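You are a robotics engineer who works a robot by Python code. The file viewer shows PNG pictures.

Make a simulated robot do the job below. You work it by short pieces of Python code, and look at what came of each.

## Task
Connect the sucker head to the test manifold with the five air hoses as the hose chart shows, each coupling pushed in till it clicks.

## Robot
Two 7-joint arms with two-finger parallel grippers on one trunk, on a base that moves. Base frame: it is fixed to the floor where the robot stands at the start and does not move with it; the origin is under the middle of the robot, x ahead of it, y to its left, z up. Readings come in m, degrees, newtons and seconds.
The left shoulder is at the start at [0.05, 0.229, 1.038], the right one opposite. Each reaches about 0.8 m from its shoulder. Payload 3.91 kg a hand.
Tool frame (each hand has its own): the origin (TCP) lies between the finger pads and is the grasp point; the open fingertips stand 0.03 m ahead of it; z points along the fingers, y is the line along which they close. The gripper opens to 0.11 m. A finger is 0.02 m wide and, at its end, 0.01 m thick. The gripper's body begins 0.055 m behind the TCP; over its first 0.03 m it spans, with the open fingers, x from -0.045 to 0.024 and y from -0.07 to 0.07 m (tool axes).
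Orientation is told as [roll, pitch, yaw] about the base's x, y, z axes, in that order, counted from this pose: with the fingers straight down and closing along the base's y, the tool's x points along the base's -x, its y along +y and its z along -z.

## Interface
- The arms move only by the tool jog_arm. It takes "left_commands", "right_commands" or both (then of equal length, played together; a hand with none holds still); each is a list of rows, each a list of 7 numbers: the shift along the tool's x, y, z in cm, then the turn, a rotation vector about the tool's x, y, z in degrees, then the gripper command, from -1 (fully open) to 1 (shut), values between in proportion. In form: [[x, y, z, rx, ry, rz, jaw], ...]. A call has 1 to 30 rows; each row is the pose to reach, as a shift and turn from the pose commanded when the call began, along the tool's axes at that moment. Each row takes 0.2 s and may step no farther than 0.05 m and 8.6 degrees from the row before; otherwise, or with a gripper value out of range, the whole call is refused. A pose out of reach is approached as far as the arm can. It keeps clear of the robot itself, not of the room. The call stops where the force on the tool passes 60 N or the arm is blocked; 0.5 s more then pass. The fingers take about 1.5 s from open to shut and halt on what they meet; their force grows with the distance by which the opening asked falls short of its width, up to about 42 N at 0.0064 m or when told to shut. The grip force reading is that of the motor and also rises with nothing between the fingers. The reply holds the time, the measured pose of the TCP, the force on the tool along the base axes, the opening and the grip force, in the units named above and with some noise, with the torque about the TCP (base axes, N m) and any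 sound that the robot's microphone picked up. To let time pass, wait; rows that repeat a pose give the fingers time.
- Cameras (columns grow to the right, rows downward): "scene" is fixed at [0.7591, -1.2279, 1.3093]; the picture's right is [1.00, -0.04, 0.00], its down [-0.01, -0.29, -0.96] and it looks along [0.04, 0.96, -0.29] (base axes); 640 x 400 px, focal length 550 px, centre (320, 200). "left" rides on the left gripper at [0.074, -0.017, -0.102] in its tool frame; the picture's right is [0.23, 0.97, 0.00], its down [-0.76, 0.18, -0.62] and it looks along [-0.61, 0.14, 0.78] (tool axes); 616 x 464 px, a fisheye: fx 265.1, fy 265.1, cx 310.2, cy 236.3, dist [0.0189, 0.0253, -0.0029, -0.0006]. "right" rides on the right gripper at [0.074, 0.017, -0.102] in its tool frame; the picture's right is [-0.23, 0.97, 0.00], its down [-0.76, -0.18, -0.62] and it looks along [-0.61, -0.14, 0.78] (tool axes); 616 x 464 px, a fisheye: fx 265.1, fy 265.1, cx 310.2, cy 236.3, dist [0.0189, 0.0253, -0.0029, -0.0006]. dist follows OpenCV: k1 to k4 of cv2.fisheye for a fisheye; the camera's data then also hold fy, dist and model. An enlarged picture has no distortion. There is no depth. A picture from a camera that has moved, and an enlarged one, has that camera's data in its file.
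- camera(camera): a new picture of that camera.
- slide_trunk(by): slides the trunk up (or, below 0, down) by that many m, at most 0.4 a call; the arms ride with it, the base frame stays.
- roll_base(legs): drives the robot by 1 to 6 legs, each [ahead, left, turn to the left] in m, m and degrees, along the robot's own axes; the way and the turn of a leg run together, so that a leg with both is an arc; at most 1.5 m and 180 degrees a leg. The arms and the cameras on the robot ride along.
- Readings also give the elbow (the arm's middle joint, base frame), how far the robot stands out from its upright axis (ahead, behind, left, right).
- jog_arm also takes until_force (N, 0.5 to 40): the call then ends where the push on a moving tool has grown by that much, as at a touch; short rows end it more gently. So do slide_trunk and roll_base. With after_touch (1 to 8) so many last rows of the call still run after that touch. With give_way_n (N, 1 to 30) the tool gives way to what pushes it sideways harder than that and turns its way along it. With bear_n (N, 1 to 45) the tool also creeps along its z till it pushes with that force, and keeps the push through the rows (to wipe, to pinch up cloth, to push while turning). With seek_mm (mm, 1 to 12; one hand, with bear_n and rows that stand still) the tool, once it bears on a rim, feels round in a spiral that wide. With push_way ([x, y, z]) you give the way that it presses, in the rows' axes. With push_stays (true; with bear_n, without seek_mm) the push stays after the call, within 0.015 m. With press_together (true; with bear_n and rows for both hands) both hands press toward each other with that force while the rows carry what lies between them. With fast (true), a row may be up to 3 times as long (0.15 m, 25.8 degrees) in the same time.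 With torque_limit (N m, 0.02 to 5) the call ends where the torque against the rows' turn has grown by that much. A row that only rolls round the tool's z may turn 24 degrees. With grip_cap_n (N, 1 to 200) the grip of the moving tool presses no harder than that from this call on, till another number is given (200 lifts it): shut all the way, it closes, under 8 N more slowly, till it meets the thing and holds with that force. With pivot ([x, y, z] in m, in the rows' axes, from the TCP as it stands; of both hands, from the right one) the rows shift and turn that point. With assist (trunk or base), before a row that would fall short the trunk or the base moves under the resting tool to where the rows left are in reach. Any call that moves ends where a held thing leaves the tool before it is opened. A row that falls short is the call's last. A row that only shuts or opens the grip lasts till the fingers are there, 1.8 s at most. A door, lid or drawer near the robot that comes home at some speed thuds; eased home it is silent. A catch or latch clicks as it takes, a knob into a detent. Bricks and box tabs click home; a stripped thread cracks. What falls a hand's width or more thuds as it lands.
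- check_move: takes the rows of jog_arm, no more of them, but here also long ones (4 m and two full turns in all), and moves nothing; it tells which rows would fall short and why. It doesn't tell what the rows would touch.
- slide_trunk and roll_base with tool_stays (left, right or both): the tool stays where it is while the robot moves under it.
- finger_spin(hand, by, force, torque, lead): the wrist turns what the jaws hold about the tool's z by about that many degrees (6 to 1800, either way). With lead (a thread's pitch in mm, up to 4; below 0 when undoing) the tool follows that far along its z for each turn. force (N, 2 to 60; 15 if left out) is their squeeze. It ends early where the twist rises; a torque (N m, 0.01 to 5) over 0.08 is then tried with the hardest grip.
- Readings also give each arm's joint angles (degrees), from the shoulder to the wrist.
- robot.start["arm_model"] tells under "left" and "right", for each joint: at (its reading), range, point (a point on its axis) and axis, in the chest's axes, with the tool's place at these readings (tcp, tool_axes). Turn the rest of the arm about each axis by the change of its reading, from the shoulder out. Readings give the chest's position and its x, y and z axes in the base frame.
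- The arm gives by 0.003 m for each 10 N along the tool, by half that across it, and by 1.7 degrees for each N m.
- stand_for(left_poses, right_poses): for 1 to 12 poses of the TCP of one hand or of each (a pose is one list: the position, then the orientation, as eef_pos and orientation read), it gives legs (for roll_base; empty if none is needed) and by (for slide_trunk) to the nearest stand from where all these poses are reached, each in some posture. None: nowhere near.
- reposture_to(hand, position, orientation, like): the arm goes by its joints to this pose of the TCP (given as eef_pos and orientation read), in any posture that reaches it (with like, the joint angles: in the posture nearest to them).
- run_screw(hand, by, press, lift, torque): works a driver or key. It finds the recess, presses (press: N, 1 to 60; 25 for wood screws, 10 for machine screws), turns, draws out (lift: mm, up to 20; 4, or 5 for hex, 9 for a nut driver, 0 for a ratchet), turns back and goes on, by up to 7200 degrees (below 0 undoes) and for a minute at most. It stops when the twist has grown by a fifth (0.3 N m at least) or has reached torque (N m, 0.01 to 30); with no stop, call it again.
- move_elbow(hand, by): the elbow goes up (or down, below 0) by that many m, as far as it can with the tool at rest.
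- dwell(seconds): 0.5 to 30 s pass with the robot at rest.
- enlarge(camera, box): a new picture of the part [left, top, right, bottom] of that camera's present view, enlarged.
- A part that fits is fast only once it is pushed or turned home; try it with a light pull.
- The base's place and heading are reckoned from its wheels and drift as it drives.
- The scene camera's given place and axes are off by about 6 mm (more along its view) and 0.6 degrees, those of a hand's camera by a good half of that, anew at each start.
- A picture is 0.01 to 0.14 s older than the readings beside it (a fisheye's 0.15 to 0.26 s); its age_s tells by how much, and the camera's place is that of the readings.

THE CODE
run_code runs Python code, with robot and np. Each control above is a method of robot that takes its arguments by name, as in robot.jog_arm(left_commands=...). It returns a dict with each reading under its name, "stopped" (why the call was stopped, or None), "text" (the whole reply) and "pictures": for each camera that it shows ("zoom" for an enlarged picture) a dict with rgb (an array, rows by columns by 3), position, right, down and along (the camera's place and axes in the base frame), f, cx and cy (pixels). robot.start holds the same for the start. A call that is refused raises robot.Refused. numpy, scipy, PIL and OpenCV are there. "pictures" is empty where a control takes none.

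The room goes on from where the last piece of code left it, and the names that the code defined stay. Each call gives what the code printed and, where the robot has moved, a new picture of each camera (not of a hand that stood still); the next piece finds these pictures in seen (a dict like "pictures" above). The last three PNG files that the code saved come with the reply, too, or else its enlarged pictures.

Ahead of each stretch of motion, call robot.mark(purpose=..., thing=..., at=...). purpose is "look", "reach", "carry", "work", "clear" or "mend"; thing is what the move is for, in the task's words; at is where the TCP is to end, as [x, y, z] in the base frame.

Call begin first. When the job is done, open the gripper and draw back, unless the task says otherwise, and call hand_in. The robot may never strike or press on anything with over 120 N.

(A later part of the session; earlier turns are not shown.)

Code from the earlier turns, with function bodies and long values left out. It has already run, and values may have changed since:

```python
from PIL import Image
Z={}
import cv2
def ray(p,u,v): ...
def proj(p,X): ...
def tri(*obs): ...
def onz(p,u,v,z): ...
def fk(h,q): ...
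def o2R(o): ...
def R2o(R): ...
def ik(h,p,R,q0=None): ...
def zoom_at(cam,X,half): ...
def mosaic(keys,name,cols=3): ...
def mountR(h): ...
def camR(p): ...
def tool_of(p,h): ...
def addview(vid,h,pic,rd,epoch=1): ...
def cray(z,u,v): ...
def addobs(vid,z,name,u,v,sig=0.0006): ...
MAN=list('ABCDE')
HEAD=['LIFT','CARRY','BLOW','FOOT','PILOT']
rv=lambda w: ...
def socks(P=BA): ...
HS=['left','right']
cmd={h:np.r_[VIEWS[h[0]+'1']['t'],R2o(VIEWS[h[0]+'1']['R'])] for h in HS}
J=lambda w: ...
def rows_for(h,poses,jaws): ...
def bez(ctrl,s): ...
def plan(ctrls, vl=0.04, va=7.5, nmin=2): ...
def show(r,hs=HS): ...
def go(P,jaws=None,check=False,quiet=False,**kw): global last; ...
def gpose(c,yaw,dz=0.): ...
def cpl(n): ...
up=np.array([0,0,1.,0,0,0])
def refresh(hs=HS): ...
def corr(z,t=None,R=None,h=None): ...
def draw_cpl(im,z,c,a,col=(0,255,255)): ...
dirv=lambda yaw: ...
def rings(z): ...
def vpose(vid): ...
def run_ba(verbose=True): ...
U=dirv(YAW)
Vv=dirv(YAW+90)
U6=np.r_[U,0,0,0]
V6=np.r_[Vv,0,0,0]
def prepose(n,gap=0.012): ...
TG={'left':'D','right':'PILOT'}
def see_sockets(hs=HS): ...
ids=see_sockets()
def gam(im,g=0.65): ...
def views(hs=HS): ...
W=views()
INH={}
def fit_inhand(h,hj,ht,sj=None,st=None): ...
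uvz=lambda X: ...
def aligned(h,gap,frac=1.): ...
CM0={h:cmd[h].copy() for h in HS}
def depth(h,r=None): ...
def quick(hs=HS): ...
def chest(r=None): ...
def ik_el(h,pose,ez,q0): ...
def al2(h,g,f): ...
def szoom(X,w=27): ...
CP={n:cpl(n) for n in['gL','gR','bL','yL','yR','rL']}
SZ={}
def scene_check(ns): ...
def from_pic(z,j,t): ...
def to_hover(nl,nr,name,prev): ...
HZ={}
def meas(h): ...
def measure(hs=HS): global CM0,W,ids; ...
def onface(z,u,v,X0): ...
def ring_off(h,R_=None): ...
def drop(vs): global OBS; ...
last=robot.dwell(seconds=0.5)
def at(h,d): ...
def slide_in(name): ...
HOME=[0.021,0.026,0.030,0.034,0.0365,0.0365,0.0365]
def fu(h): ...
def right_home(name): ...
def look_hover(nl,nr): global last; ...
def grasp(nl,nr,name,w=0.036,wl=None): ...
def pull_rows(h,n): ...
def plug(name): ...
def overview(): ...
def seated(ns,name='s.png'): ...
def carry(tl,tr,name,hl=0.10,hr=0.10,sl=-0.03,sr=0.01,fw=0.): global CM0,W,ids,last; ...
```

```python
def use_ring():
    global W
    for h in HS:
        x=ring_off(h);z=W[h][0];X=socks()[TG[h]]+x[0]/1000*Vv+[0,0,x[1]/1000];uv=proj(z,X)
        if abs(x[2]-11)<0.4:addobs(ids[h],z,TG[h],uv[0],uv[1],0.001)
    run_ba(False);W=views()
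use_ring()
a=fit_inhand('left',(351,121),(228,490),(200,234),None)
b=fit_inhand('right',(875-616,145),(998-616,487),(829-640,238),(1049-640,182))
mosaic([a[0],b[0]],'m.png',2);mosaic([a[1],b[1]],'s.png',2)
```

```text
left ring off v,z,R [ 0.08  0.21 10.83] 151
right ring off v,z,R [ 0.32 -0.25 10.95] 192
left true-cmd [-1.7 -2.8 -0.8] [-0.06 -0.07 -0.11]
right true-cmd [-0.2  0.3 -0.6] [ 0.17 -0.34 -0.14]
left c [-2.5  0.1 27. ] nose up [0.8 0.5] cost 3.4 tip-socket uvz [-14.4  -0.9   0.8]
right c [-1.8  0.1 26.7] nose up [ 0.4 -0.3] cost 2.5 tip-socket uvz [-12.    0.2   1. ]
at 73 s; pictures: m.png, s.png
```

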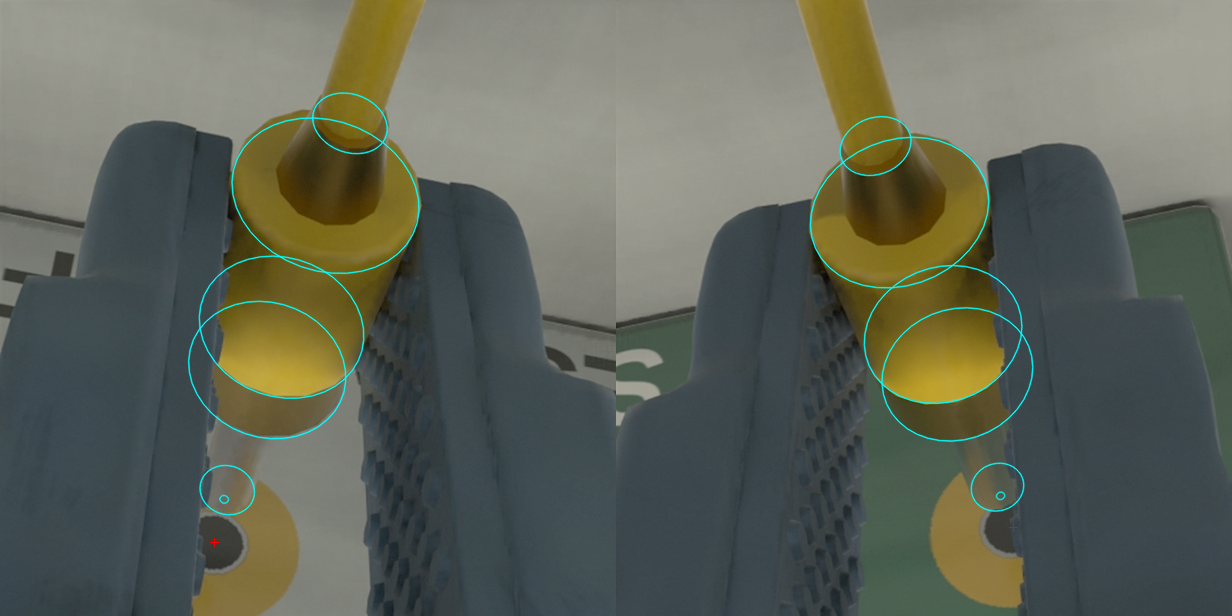

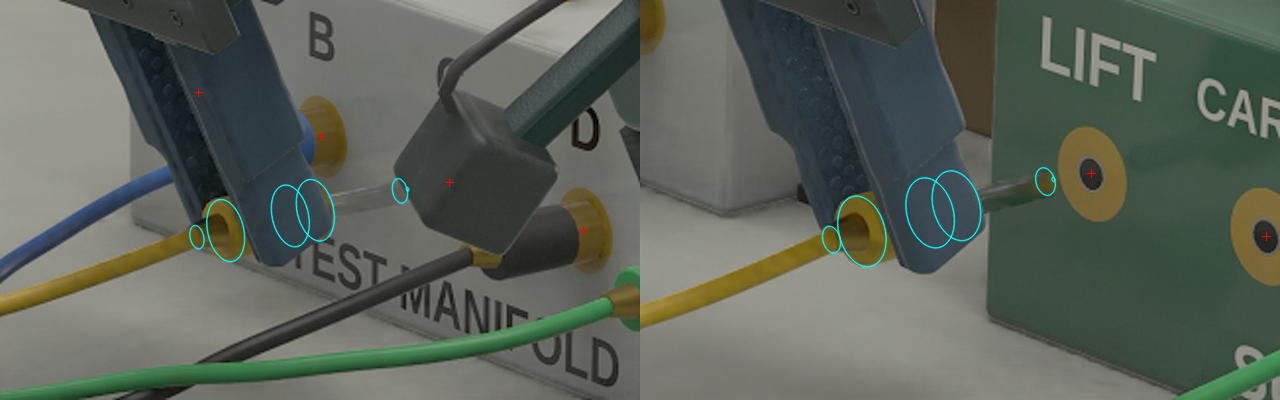

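```python
def pull_rows(h,n):
    d=(-fu(h)+6.5)/(2900 if h=='left' else 2600);return [cmd[h]-min(1,(i+1)/2)*d*U6 for i in range(n)]
plug('yellow');scene_check(['rL','rR']);overview()
```

```text
t 74.4 stopped: None
  left [0.8007, 0.3535, 0.87] [0.1, -23.8, 35.9] err [-2.2 -2.8  0.3] [ 0.   0.3 -0.4] F [-2.4, -2.2, -0.4] M [-0.09, 0.1, -0.05] open 0.0148 42.2 q [71.3, 24.8, -86.1, 63.4, 59.6, -61.3, 45.0]
  right [0.9601, 0.1345, 0.8703] [-0.1, -24.2, 36.5] err [-1.5 -1.1  0.8] [0.1 0.1 0.2] F [-3.2, -0.6, 0.7] M [-0.05, 0.05, 0.05] open 0.0146 41.6 q [81.1, 14.6, -105.7, 59.3, -109.4, 54.6, -124.7]
  >> left joints allow a turn about the tool's z of: [220.0, -180.0]
  >> right joints allow a turn about the tool's z of: [320.0, -50.0]
left tip uvz [15.5  0.6  0.6] F uvz [-3.2 -0.4 -0.4]
right tip uvz [14.  -0.5  1. ] F uvz [-2.9  1.4  0.7]
t 75.9 stopped: None
  left [0.8138, 0.363, 0.8694] [0.1, -23.3, 36.1] err [-5.6 -5.4 -0.3] [ 0.   0.8 -0.2] F [-16.7, -10.8, 4.1] M [-0.11, 0.12, 0.02] open 0.0148 41.9 q [71.6, 21.4, -85.1, 56.3, 61.3, -60.6, 40.7]
  >> left_mean force: [-16.3, -10.26, 2.68]
  >> right_mean force: [-0.49, 1.43, -2.95]
  >> left joints allow a turn about the tool's z of: [210.0, -140.0]
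  >> heard: snap
left tip uvz [31.4  0.7 -0.5] F uvz [-19.2   1.3   2.7]
t 77.4 stopped: None
  right [0.9725, 0.1451, 0.8693] [-0.4, -23.4, 36.3] err [-5.6 -2.6 -0.2] [-0.2  0.9 -0. ] F [-14.3, -13.4, 4.0] M [-0.17, 0.14, -0.03] open 0.0146 42.1 q [80.1, 11.2, -104.4, 51.3, -106.4, 54.8, -130.3]
  left [0.8132, 0.3609, 0.869] [0.0, -24.2, 36.2] err [ 0.9 -2.3 -0.7] [-0.1 -0.1 -0.1] F [6.7, 3.3, -6.0] M [-0.03, -0.02, -0.06] open 0.0148 42.3 q [71.3, 22.2, -85.1, 57.7, 60.3, -60.0, 41.8]
  >> left_mean force: [6.87, 4.21, -6.03]
  >> right_mean force: [-15.22, -13.73, 3.18]
  >> left joints allow a turn about the tool's z of: [220.0, -180.0]
  >> right joints allow a turn about the tool's z of: [310.0, -40.0]
  >> heard: snap
left tip uvz [30.1 -0.6  0. ] F uvz [ 8.  -0.7 -6. ]
right tip uvz [29.9  0.3 -0.8] F uvz [-20.4  -2.1   3.2]
t 78.3 stopped: None
  right [0.9722, 0.144, 0.8694] [-0.1, -24.6, 36.5] err [ 2.4  2.4 -0.1] [ 0.1 -0.3  0.2] F [6.5, 6.0, -4.0] M [-0.01, 0.04, 0.13] open 0.0146 41.2 q [80.4, 12.4, -104.9, 54.0, -108.1, 53.8, -128.1]
  left [0.8133, 0.361, 0.8692] [0.0, -23.9, 36.1] err [-0.6 -3.4 -0.5] [-0.1  0.2 -0.2] F [-2.1, -1.6, -1.3] M [-0.07, 0.01, -0.05] open 0.0148 41.8 q [71.4, 22.3, -85.1, 58.2, 60.3, -60.4, 42.0]
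  >> left_mean force: [-1.82, -1.95, -0.7]
  >> right_mean force: [5.55, 6.25, -4.39]
  >> left joints allow a turn about the tool's z of: [220.0, -140.0]
  >> right joints allow a turn about the tool's z of: [320.0, -40.0]
left tip uvz [30.1 -0.7 -0.1] F uvz [-2.6 -0.5 -0.7]
right tip uvz [29.5  0.   0.5] F uvz [ 8.2  1.8 -4.4]
OK True
at 78 s; pictures: scene, right, left, m.png, s.png, o.png
```

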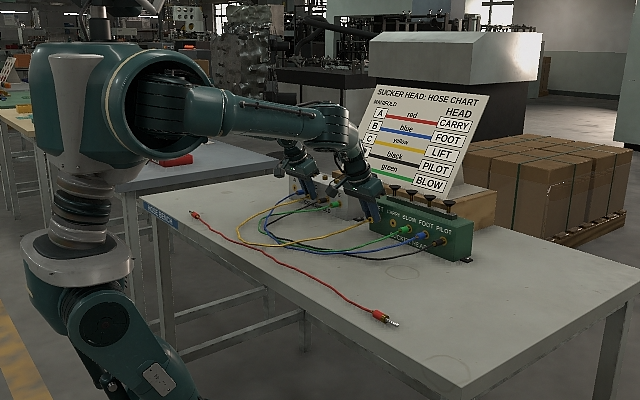

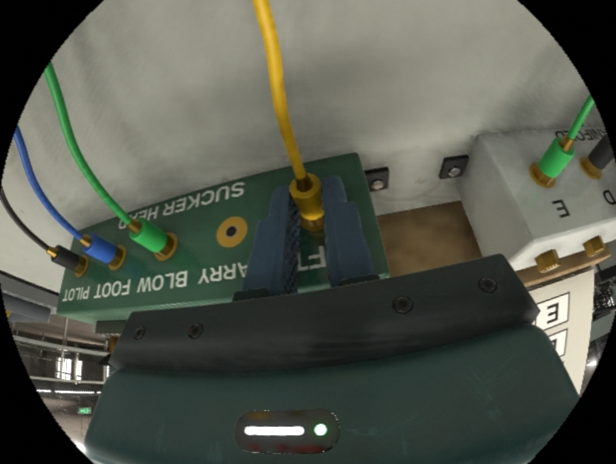

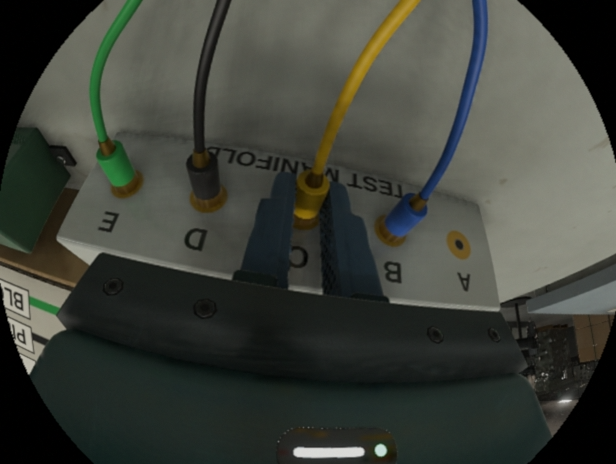

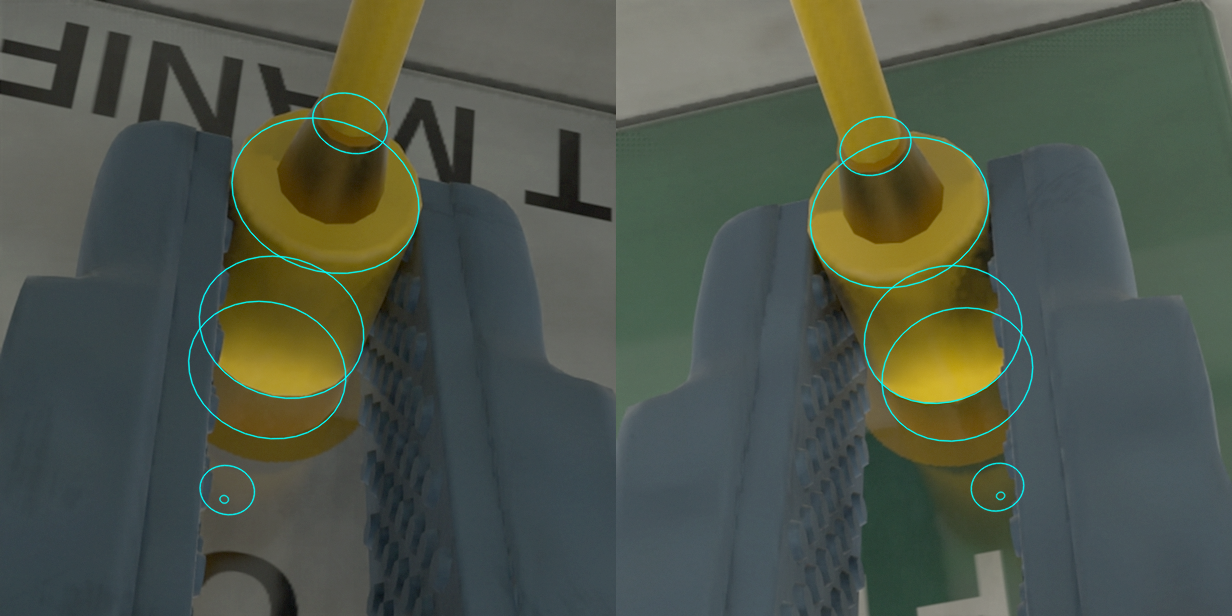

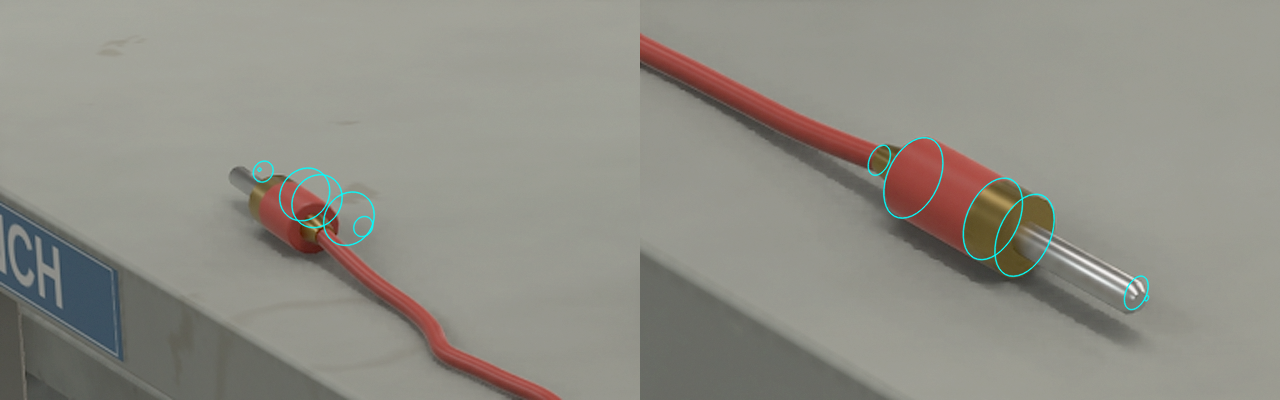

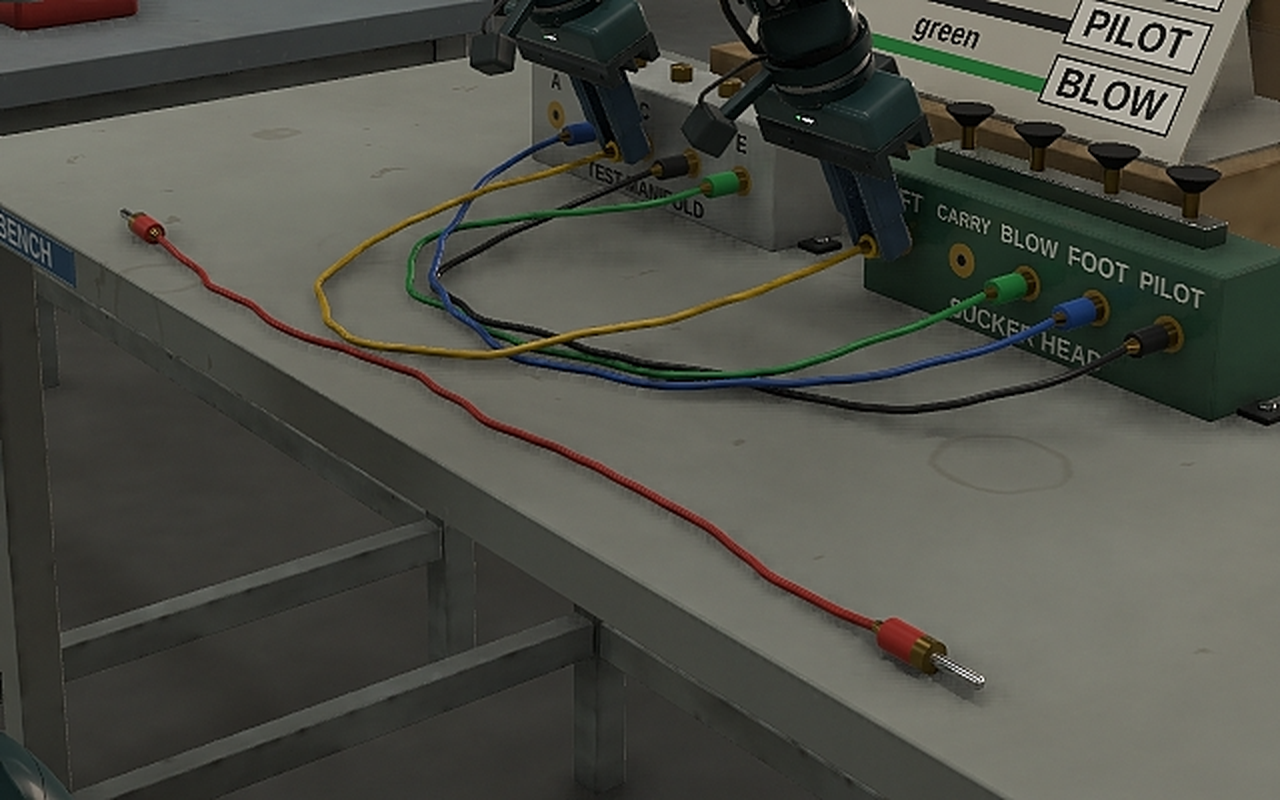

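```python
CP['rL']=from_pic(SZ['rL'],(322,236),(239,176));print(uvz(CP['rL'][0]))
for h in HS:
    t,R=vpose(ids[h]);cmd[h]=cmd[h]+np.r_[t,R2o(R)]-CM0[h]
to_hover('rL','rR','red','yellow')
seated(['LIFT','BLOW','B','D'])
```

```text
len 66.5 [0.4818 0.2986 0.808 ] 120.8
[-0.3327  0.5247  0.808 ]
15
[0.0356, 0.0356]
t 83.5 stopped: None
  left [0.4884, 0.2872, 0.8627] [0.0, -25.2, 121.0] err [ 0.5 -1.1  0.8] [ 0.  -0.2  0.2] F [-0.3, 0.3, -0.1] M [-0.02, 0.0, 0.04] open 0.0356 0.0 q [55.4, 57.7, -83.7, 121.4, 49.5, -101.8, 149.6]
  right [0.9244, -0.3052, 0.8655] [-0.1, -24.9, -51.6] err [-0.6  0.2  3.6] [-0.1  0.1  0.3] F [-0.4, -0.9, 0.0] M [0.02, 0.0, -0.02] open 0.0356 0.0 q [82.2, 75.7, -113.1, 115.2, -124.5, 81.2, -42.8]
  >> left joints allow a turn about the tool's z of: [340.0, -30.0]
  >> right joints allow a turn about the tool's z of: [210.0, -130.0]
at 84 s; pictures: scene, right, left, m.png, s.png
```

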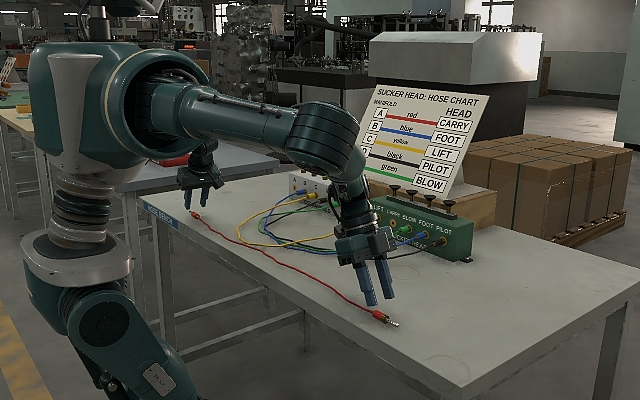

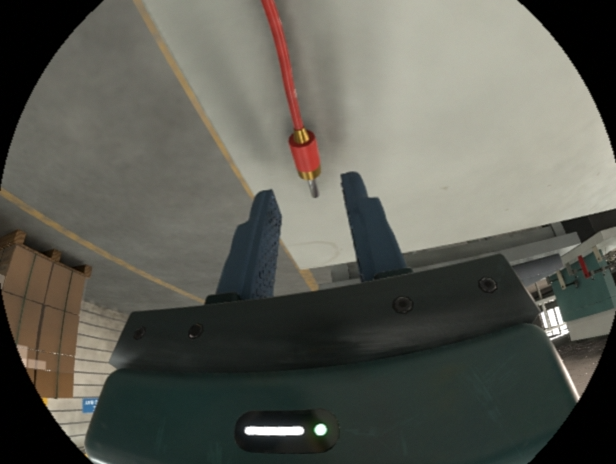

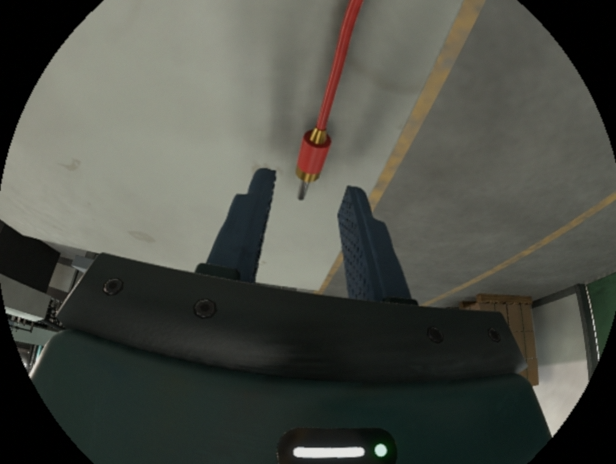

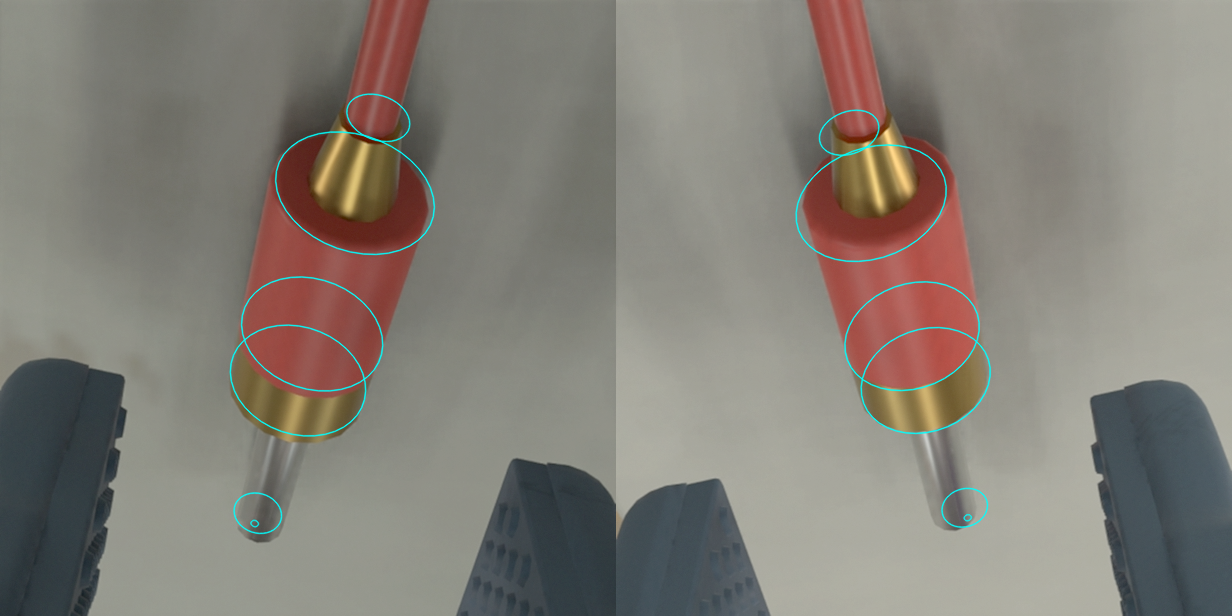

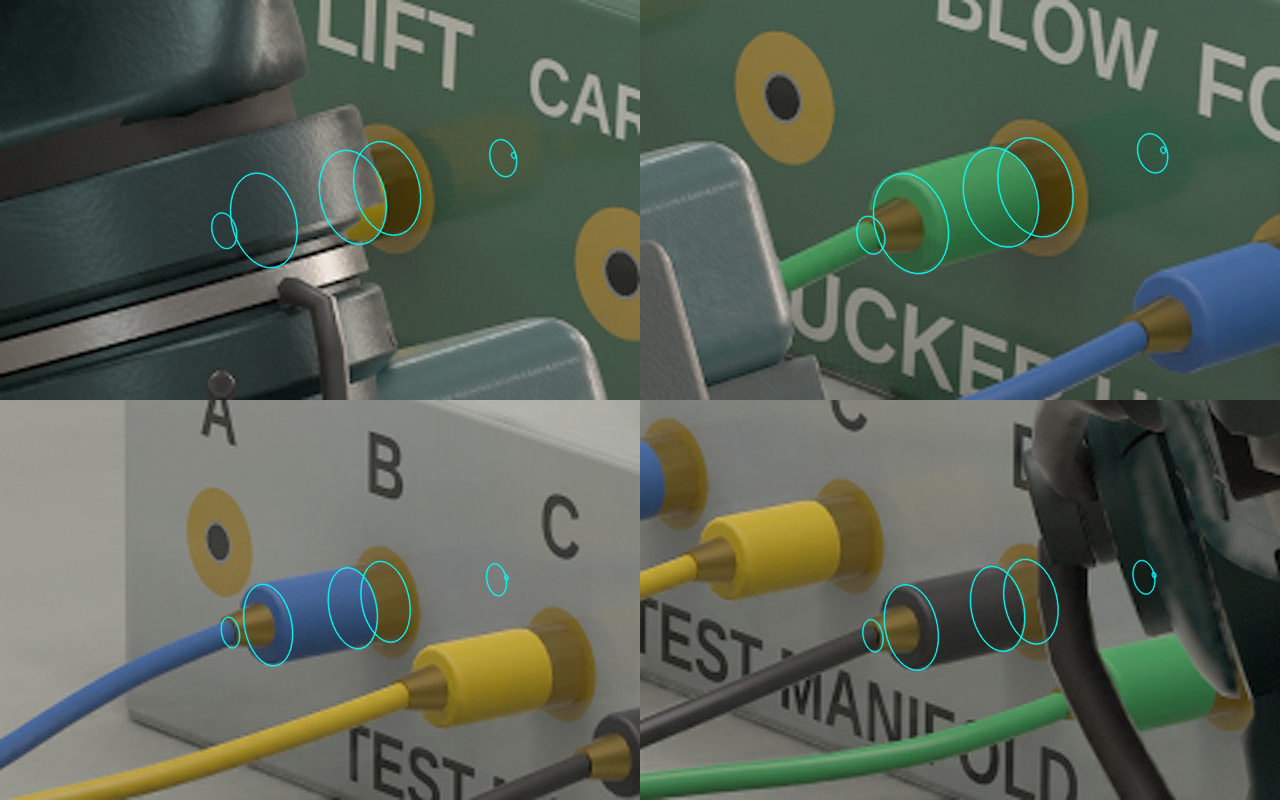

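```python
CP['rL']=from_pic(HZ['left'],(371,121),(260,523));CP['rR']=from_pic(HZ['right'],(861-616,122),(952-616,510))
grasp('rL','rR','red')
assert all(0.0132<last[h+'_opening']<0.0155 for h in HS)
carry('A','CARRY','red',hl=0.085,hr=0.11,sl=0.0,sr=0.04,fw=0.04)
use_ring()
mosaic([gam(W[h][0]['rgb']) for h in HS],'m.png',2);mosaic([gam(W[h][1]['rgb']) for h in HS],'s.png',2)
```

```text
len 66.6 [0.4812 0.2998 0.808 ] 121.9
len 65.9 [ 0.9324 -0.3143  0.808 ] -54.7
left offset [ 0.0003 -0.0007  0.0009 -0.1075 -0.1055  0.0889]
right offset [-0.0005  0.0003  0.0036 -0.1506  0.1186  0.2742]
t 86.2 stopped: None
  left [0.4889, 0.2903, 0.8321] [-0.1, -25.1, 122.1] err [ 1.4  0.7 -0.1] [-0.1 -0.1  0.2] F [0.6, -0.2, 0.1] M [-0.02, 0.03, 0.01] open 0.0144 41.5 q [52.5, 56.4, -84.9, 117.4, 46.4, -98.4, 150.0]
  right [0.9268, -0.305, 0.8318] [-0.3, -25.0, -54.7] err [ 1.4 -0.5 -0.4] [-0.3  0.   0. ] F [-0.9, 0.2, 0.7] M [0.0, 0.03, -0.03] open 0.0147 42.0 q [80.1, 71.5, -116.6, 110.1, -124.8, 76.9, -37.8]
  >> left_mean force: [0.03, -0.13, 0.34]
  >> right_mean force: [-0.06, 0.03, 0.28]
  >> left joints allow a turn about the tool's z of: [340.0, -40.0]
  >> right joints allow a turn about the tool's z of: [210.0, -140.0]
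17
0.7387941458942653 [0.7342 0.7215 0.7012 0.6784]
t 90.1 stopped: None
  left [0.7142, 0.4271, 0.8694] [0.1, -24.7, 36.3] err [ 0.5  1.1 -0.4] [0.1 0.3 0.1] F [0.0, -0.3, -0.9] M [-0.01, -0.01, 0.02] open 0.0143 42.0 q [69.2, 42.2, -84.8, 74.3, 61.9, -57.3, 38.9]
  right [0.9721, 0.0741, 0.8688] [-0.2, -25.1, 36.1] err [ 1.1 -0.8 -1. ] [-0.2 -0.1 -0.1] F [0.5, -0.1, 0.1] M [0.03, 0.01, 0.0] open 0.0147 42.4 q [82.8, 26.3, -108.3, 73.6, -113.8, 53.0, -119.7]
  >> left joints allow a turn about the tool's z of: [220.0, -140.0]
  >> right joints allow a turn about the tool's z of: [320.0, -50.0]
left l10 []
right r10 []
left true-cmd [ 0.3  0.8 -0.7] [0.01 0.32 0.2 ]
right true-cmd [ 0.9 -0.3 -1.6] [-0.23  0.06 -0.09]
left ring off v,z,R [-0.55 -0.83 10.85] 183
right ring off v,z,R [ 0.2  -0.11 10.99] 168
left true-cmd [ 0.2  1.3 -0.2] [0.01 0.31 0.21]
right true-cmd [ 1.1 -0.5 -1.6] [-0.23  0.05 -0.09]
at 91 s; pictures: scene, right, left, m.png, s.png
```

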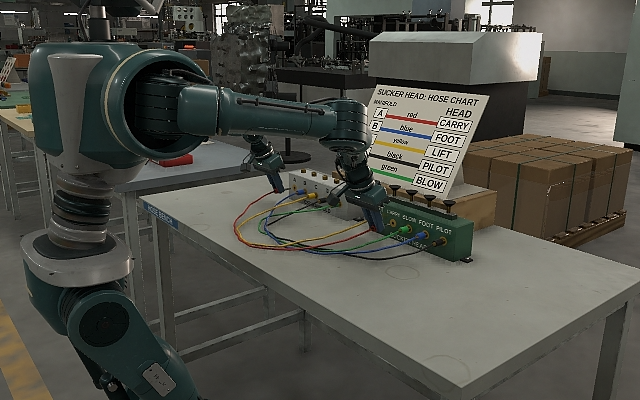

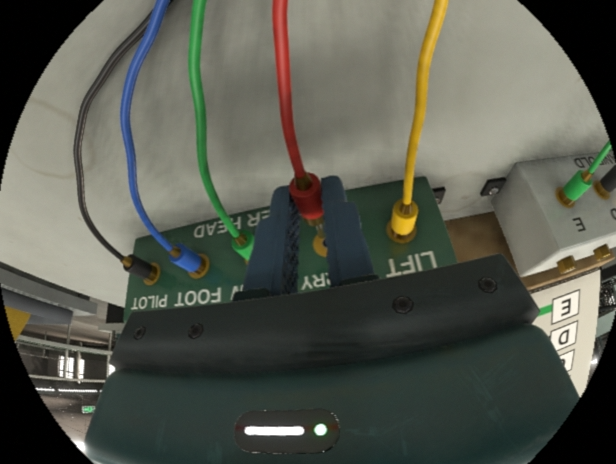

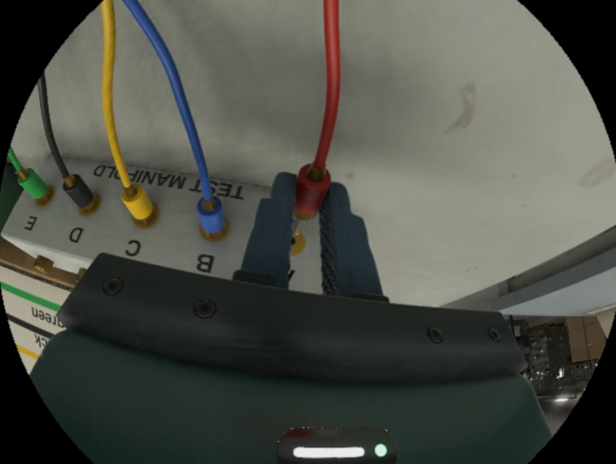

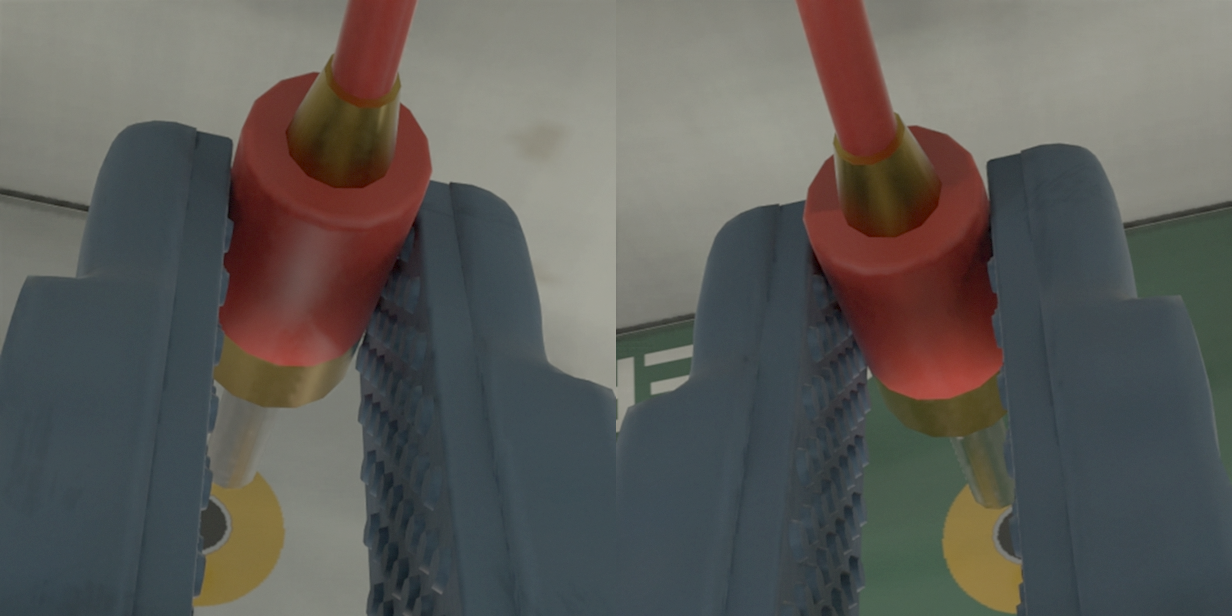

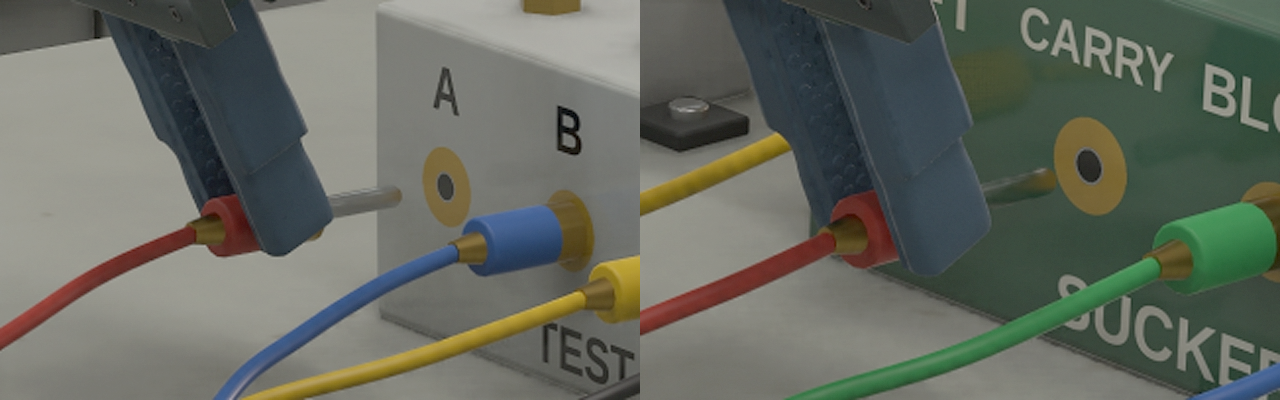

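```python
a=fit_inhand('left',(363,78),(232,465),(195,233),(394,197))
b=fit_inhand('right',(871-616,137),(996-616,485),(828-640,242),(1046-640,181))
mosaic([a[0],b[0]],'m.png',2);mosaic([a[1],b[1]],'s.png',2)
for h in HS:
    c,a_=INH[h];print(h,'finger corner to face at home, mm',1000*(0.015-(np.array([-.01,0,.03])-c)@a_))
```

```text
left c [ 1.4  0.1 26.5] nose up [0.6 0.2] cost 2.3 tip-socket uvz [-14.2   1.5  -0.2]
right c [-0.7  0.  25.9] nose up [ 0.6 -0.3] cost 0.6 tip-socket uvz [-12.9  -1.5   0.1]
left finger corner to face at home, mm 3.157077592187068
right finger corner to face at home, mm 4.8000587233380605
at 91 s; pictures: m.png, s.png
```

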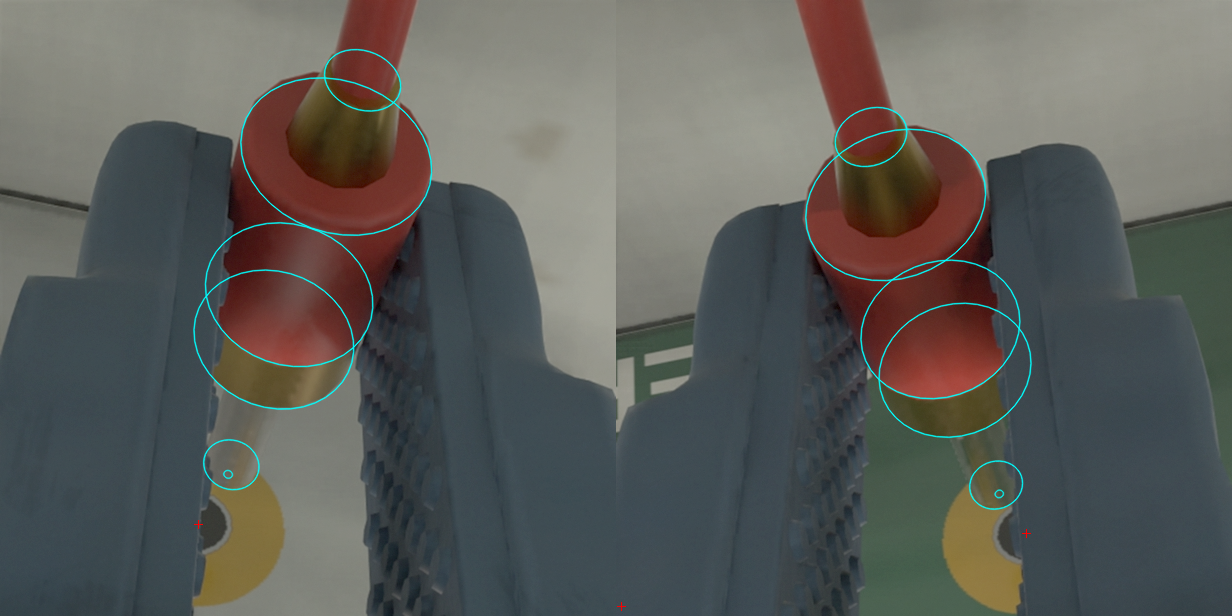

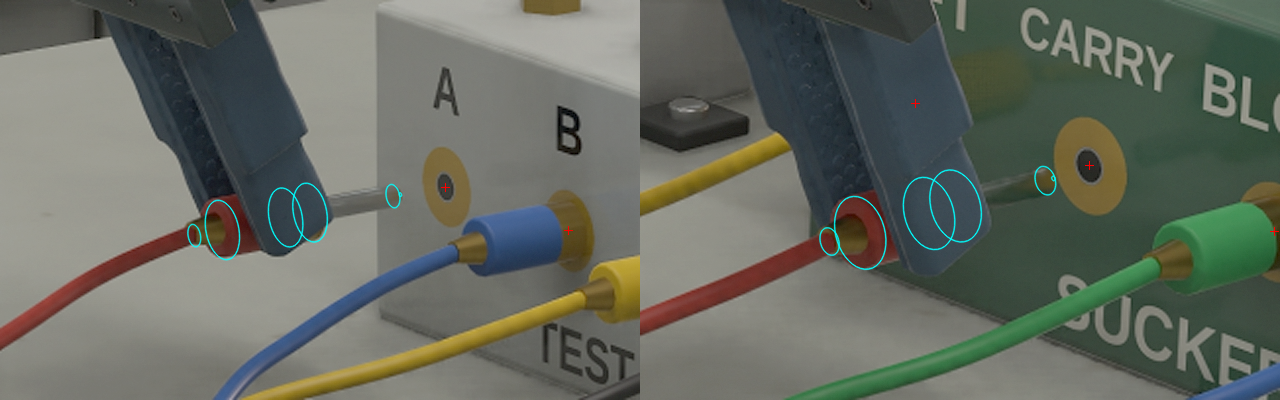

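```python
BI={'left':0.0003,'right':-0.0001}
plug('red');overview()
```

```text
t 92.6 stopped: None
  left [0.7386, 0.4442, 0.8699] [0.0, -24.4, 36.0] err [-0.1  1.1 -0.3] [0.  0.4 0. ] F [-2.9, -0.5, 0.5] M [-0.04, 0.05, 0.05] open 0.0143 42.0 q [70.0, 36.5, -83.5, 63.6, 64.8, -56.7, 32.4]
  right [0.9938, 0.0918, 0.869] [0.0, -24.1, 36.4] err [-0.  -1.1 -1.2] [-0.2  0.4  0.1] F [-2.5, -2.0, 0.1] M [-0.05, 0.05, -0.06] open 0.0147 42.5 q [81.6, 21.9, -106.4, 62.9, -108.1, 52.4, -128.5]
  >> left joints allow a turn about the tool's z of: [210.0, -150.0]
  >> right joints allow a turn about the tool's z of: [330.0, -40.0]
left tip uvz [15.5  0.1 -0.2] F uvz [-2.6  1.3  0.5]
right tip uvz [14.6  0.2  0. ] F uvz [-3.2 -0.1  0.1]
t 94.0 stopped: None
  left [0.7514, 0.4539, 0.8713] [0.0, -23.9, 35.8] err [-3.9 -1.3  1.1] [ 0.   0.9 -0.2] F [-11.9, -8.9, 1.5] M [-0.12, 0.15, 0.02] open 0.0143 42.1 q [70.4, 32.8, -82.5, 56.4, 66.8, -56.8, 27.9]
  >> left_mean force: [-12.23, -8.62, 1.42]
  >> right_mean force: [-0.24, -0.59, -2.2]
  >> left joints allow a turn about the tool's z of: [200.0, -150.0]
  >> heard: snap
left tip uvz [31.4  0.2  0.7] F uvz [-15.    0.3   1.4]
t 95.5 stopped: None
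  right [1.0052, 0.1016, 0.8697] [-0.2, -23.9, 36.2] err [-5.2 -3.4 -0.5] [-0.4  0.6 -0.1] F [-11.6, -12.7, 3.9] M [-0.11, 0.03, -0.11] open 0.0147 42.0 q [80.8, 18.7, -105.2, 55.6, -105.2, 52.5, -133.5]
  left [0.7511, 0.4532, 0.8705] [0.2, -24.8, 36.0] err [1.8 2.4 0.3] [ 0.2 -0.   0. ] F [2.8, 3.4, -1.8] M [0.04, 0.0, 0.08] open 0.0143 41.6 q [70.1, 33.4, -82.5, 57.6, 65.8, -55.9, 29.0]
  >> left_mean force: [2.43, 3.5, -2.1]
  >> right_mean force: [-11.08, -12.02, 3.8]
  >> left joints allow a turn about the tool's z of: [200.0, -150.0]
  >> right joints allow a turn about the tool's z of: [320.0, -40.0]
  >> heard: snap
left tip uvz [31.1  0.2  0.8] F uvz [ 4.   1.4 -2.1]
right tip uvz [29.5  1.   0.5] F uvz [-16.   -3.2   3.8]
t 96.4 stopped: None
  right [1.0061, 0.1004, 0.8695] [0.0, -24.6, 36.3] err [ 2.7  0.5 -0.7] [-0.2 -0.1  0. ] F [4.1, 2.4, -0.7] M [-0.01, -0.06, -0.06] open 0.0147 42.1 q [80.9, 19.7, -105.5, 57.4, -106.6, 51.6, -132.0]
  left [0.7512, 0.4533, 0.8708] [0.0, -24.6, 36.0] err [0.3 1.3 0.6] [0.  0.2 0. ] F [-4.0, -1.4, 0.8] M [0.0, 0.04, 0.03] open 0.0143 42.1 q [70.2, 33.5, -82.5, 57.7, 66.0, -56.3, 28.9]
  >> left_mean force: [-3.58, -1.7, 0.48]
  >> right_mean force: [4.14, 2.08, -0.99]
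  >> left joints allow a turn about the tool's z of: [200.0, -150.0]
  >> right joints allow a turn about the tool's z of: [330.0, -40.0]
left tip uvz [31.2  0.1  0.9] F uvz [-3.9  0.7  0.5]
right tip uvz [29.8 -0.2  1. ] F uvz [ 4.6 -0.8 -1. ]
OK True
at 96 s; pictures: scene, right, left, m.png, s.png, o.png
```

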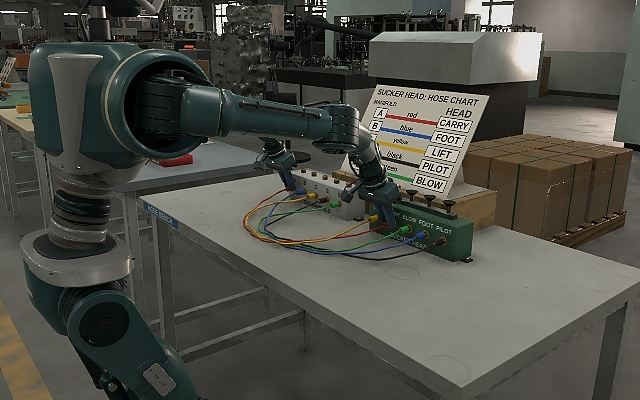

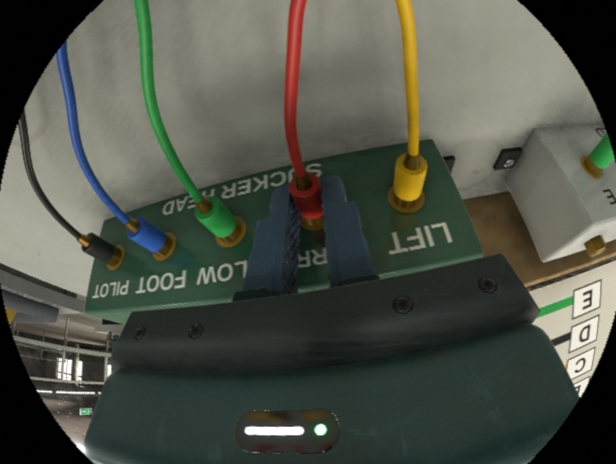

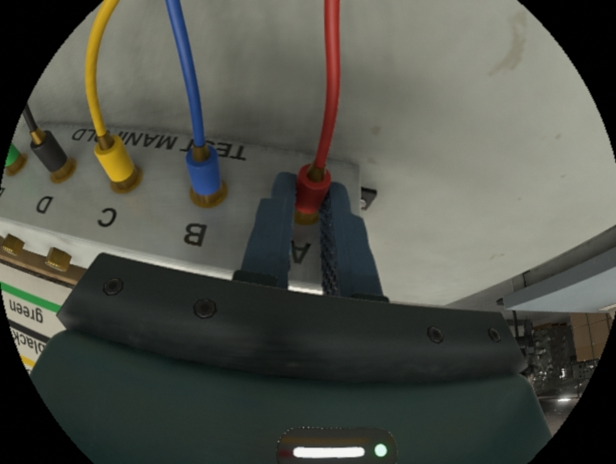

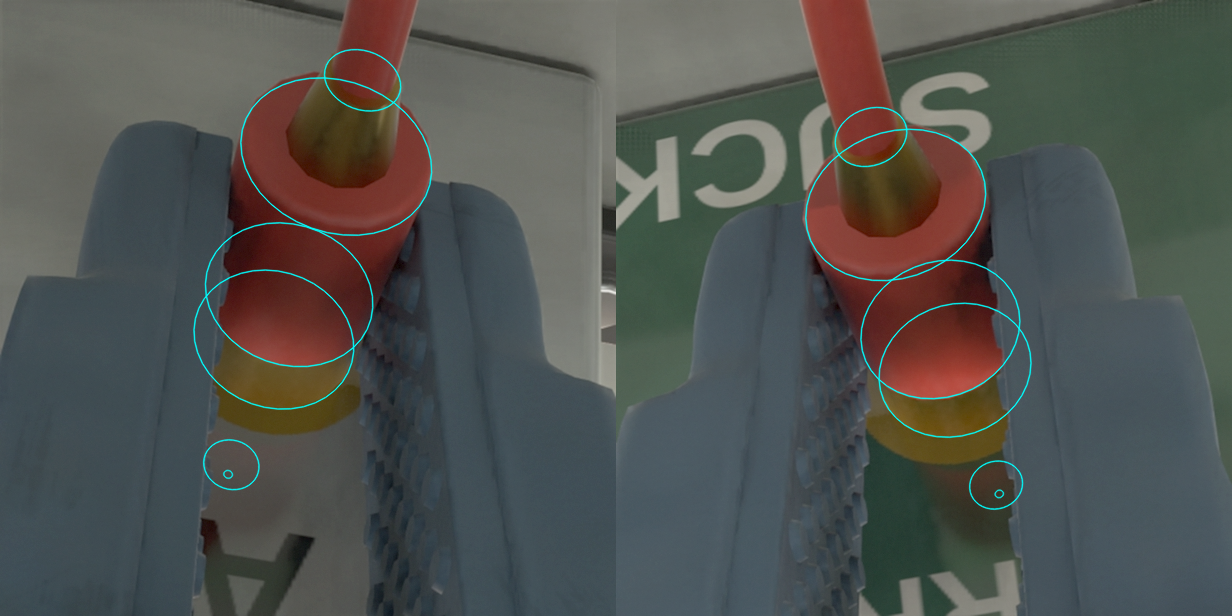

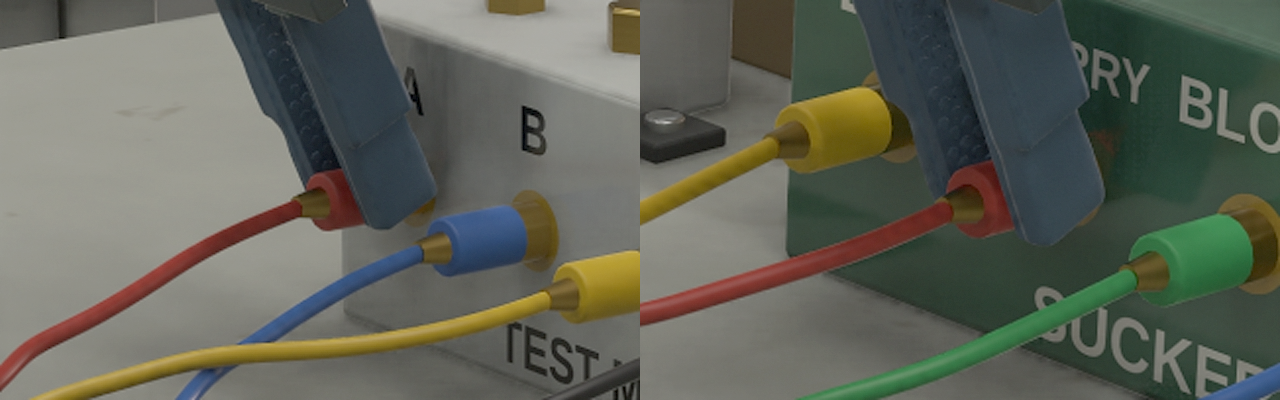

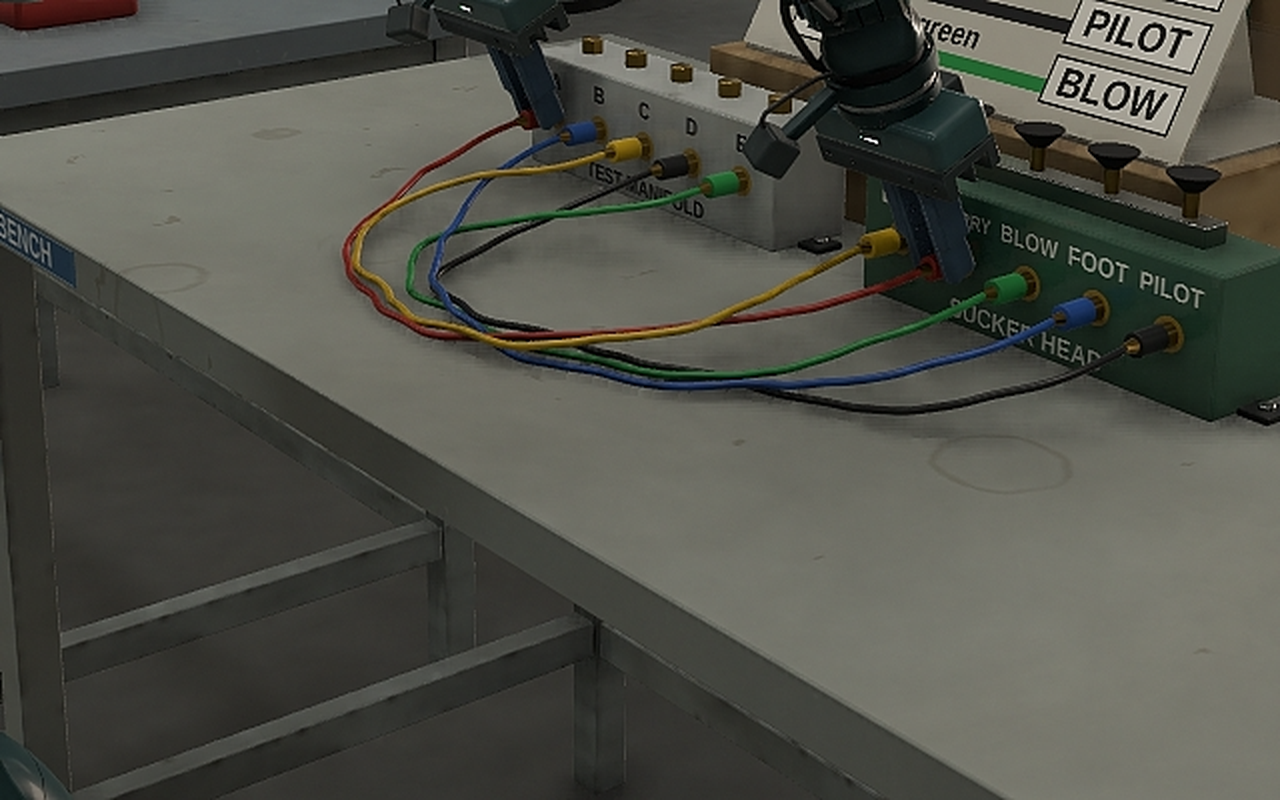

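```python
G={h:cmd[h]+0.17*up-0.15*U6 for h in HS}
P=plan({h:[cmd[h]+0.08*up-0.04*U6,G[h]] for h in HS});n=len(P['left']);print(n)
print(robot.check_move(**{h+'_commands':rows_for(h,P[h],[0]*n) for h in HS})['text'])
robot.mark(purpose='clear',thing='red air hose',at=G['left'][:3].tolist())
go({h:[cmd[h]] for h in HS},{h:J(0.036) for h in HS},quiet=True)
assert min(last[h+'_opening'] for h in HS)>0.025
go(P,{h:[J(0.036)]*3+[-1]*(n-3) for h in HS},check=True)
refresh()
ims=[]
for nme in MAN+HEAD:
    X=socks()[nme];z=szoom(X-0.015*U+[0,0,.008],22);ims.append(cv2.resize(draw_cpl(gam(z['rgb']),z,X-0.015*U,U),(512,320),interpolation=cv2.INTER_AREA))
mosaic(ims[:5],'m.png',3);mosaic(ims[5:],'s.png',3)
z=robot.enlarge(camera='scene',box=[220,80,510,270]);Image.fromarray(z['pictures']['zoom']['rgb']).resize((1280,800),Image.LANCZOS).save('o.png')
```

```text
8
every row is in reach
t 99.8 stopped: None
  left [0.6297, 0.3638, 1.0402] [-0.1, -24.5, 36.1] err [-0.2  0.4 -0. ] [-0.1  0.3  0.1] F [0.4, -0.2, 0.3] M [-0.01, 0.01, 0.01] open 0.1099 0.1 q [81.9, 60.7, -76.8, 109.8, 70.1, -80.7, 48.8]
  right [0.884, 0.0124, 1.0403] [0.0, -24.5, 36.2] err [1.7 1.1 0.1] [-0.2 -0.  -0.1] F [0.8, -0.5, -0.3] M [0.01, 0.02, -0.01] open 0.1101 0.0 q [102.1, 41.7, -101.7, 109.8, -106.0, 74.7, -108.9]
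  >> left joints allow a turn about the tool's z of: [220.0, -120.0]
  >> right joints allow a turn about the tool's z of: [290.0, -60.0]
at 100 s; pictures: scene, right, left, m.png, s.png, o.png
```

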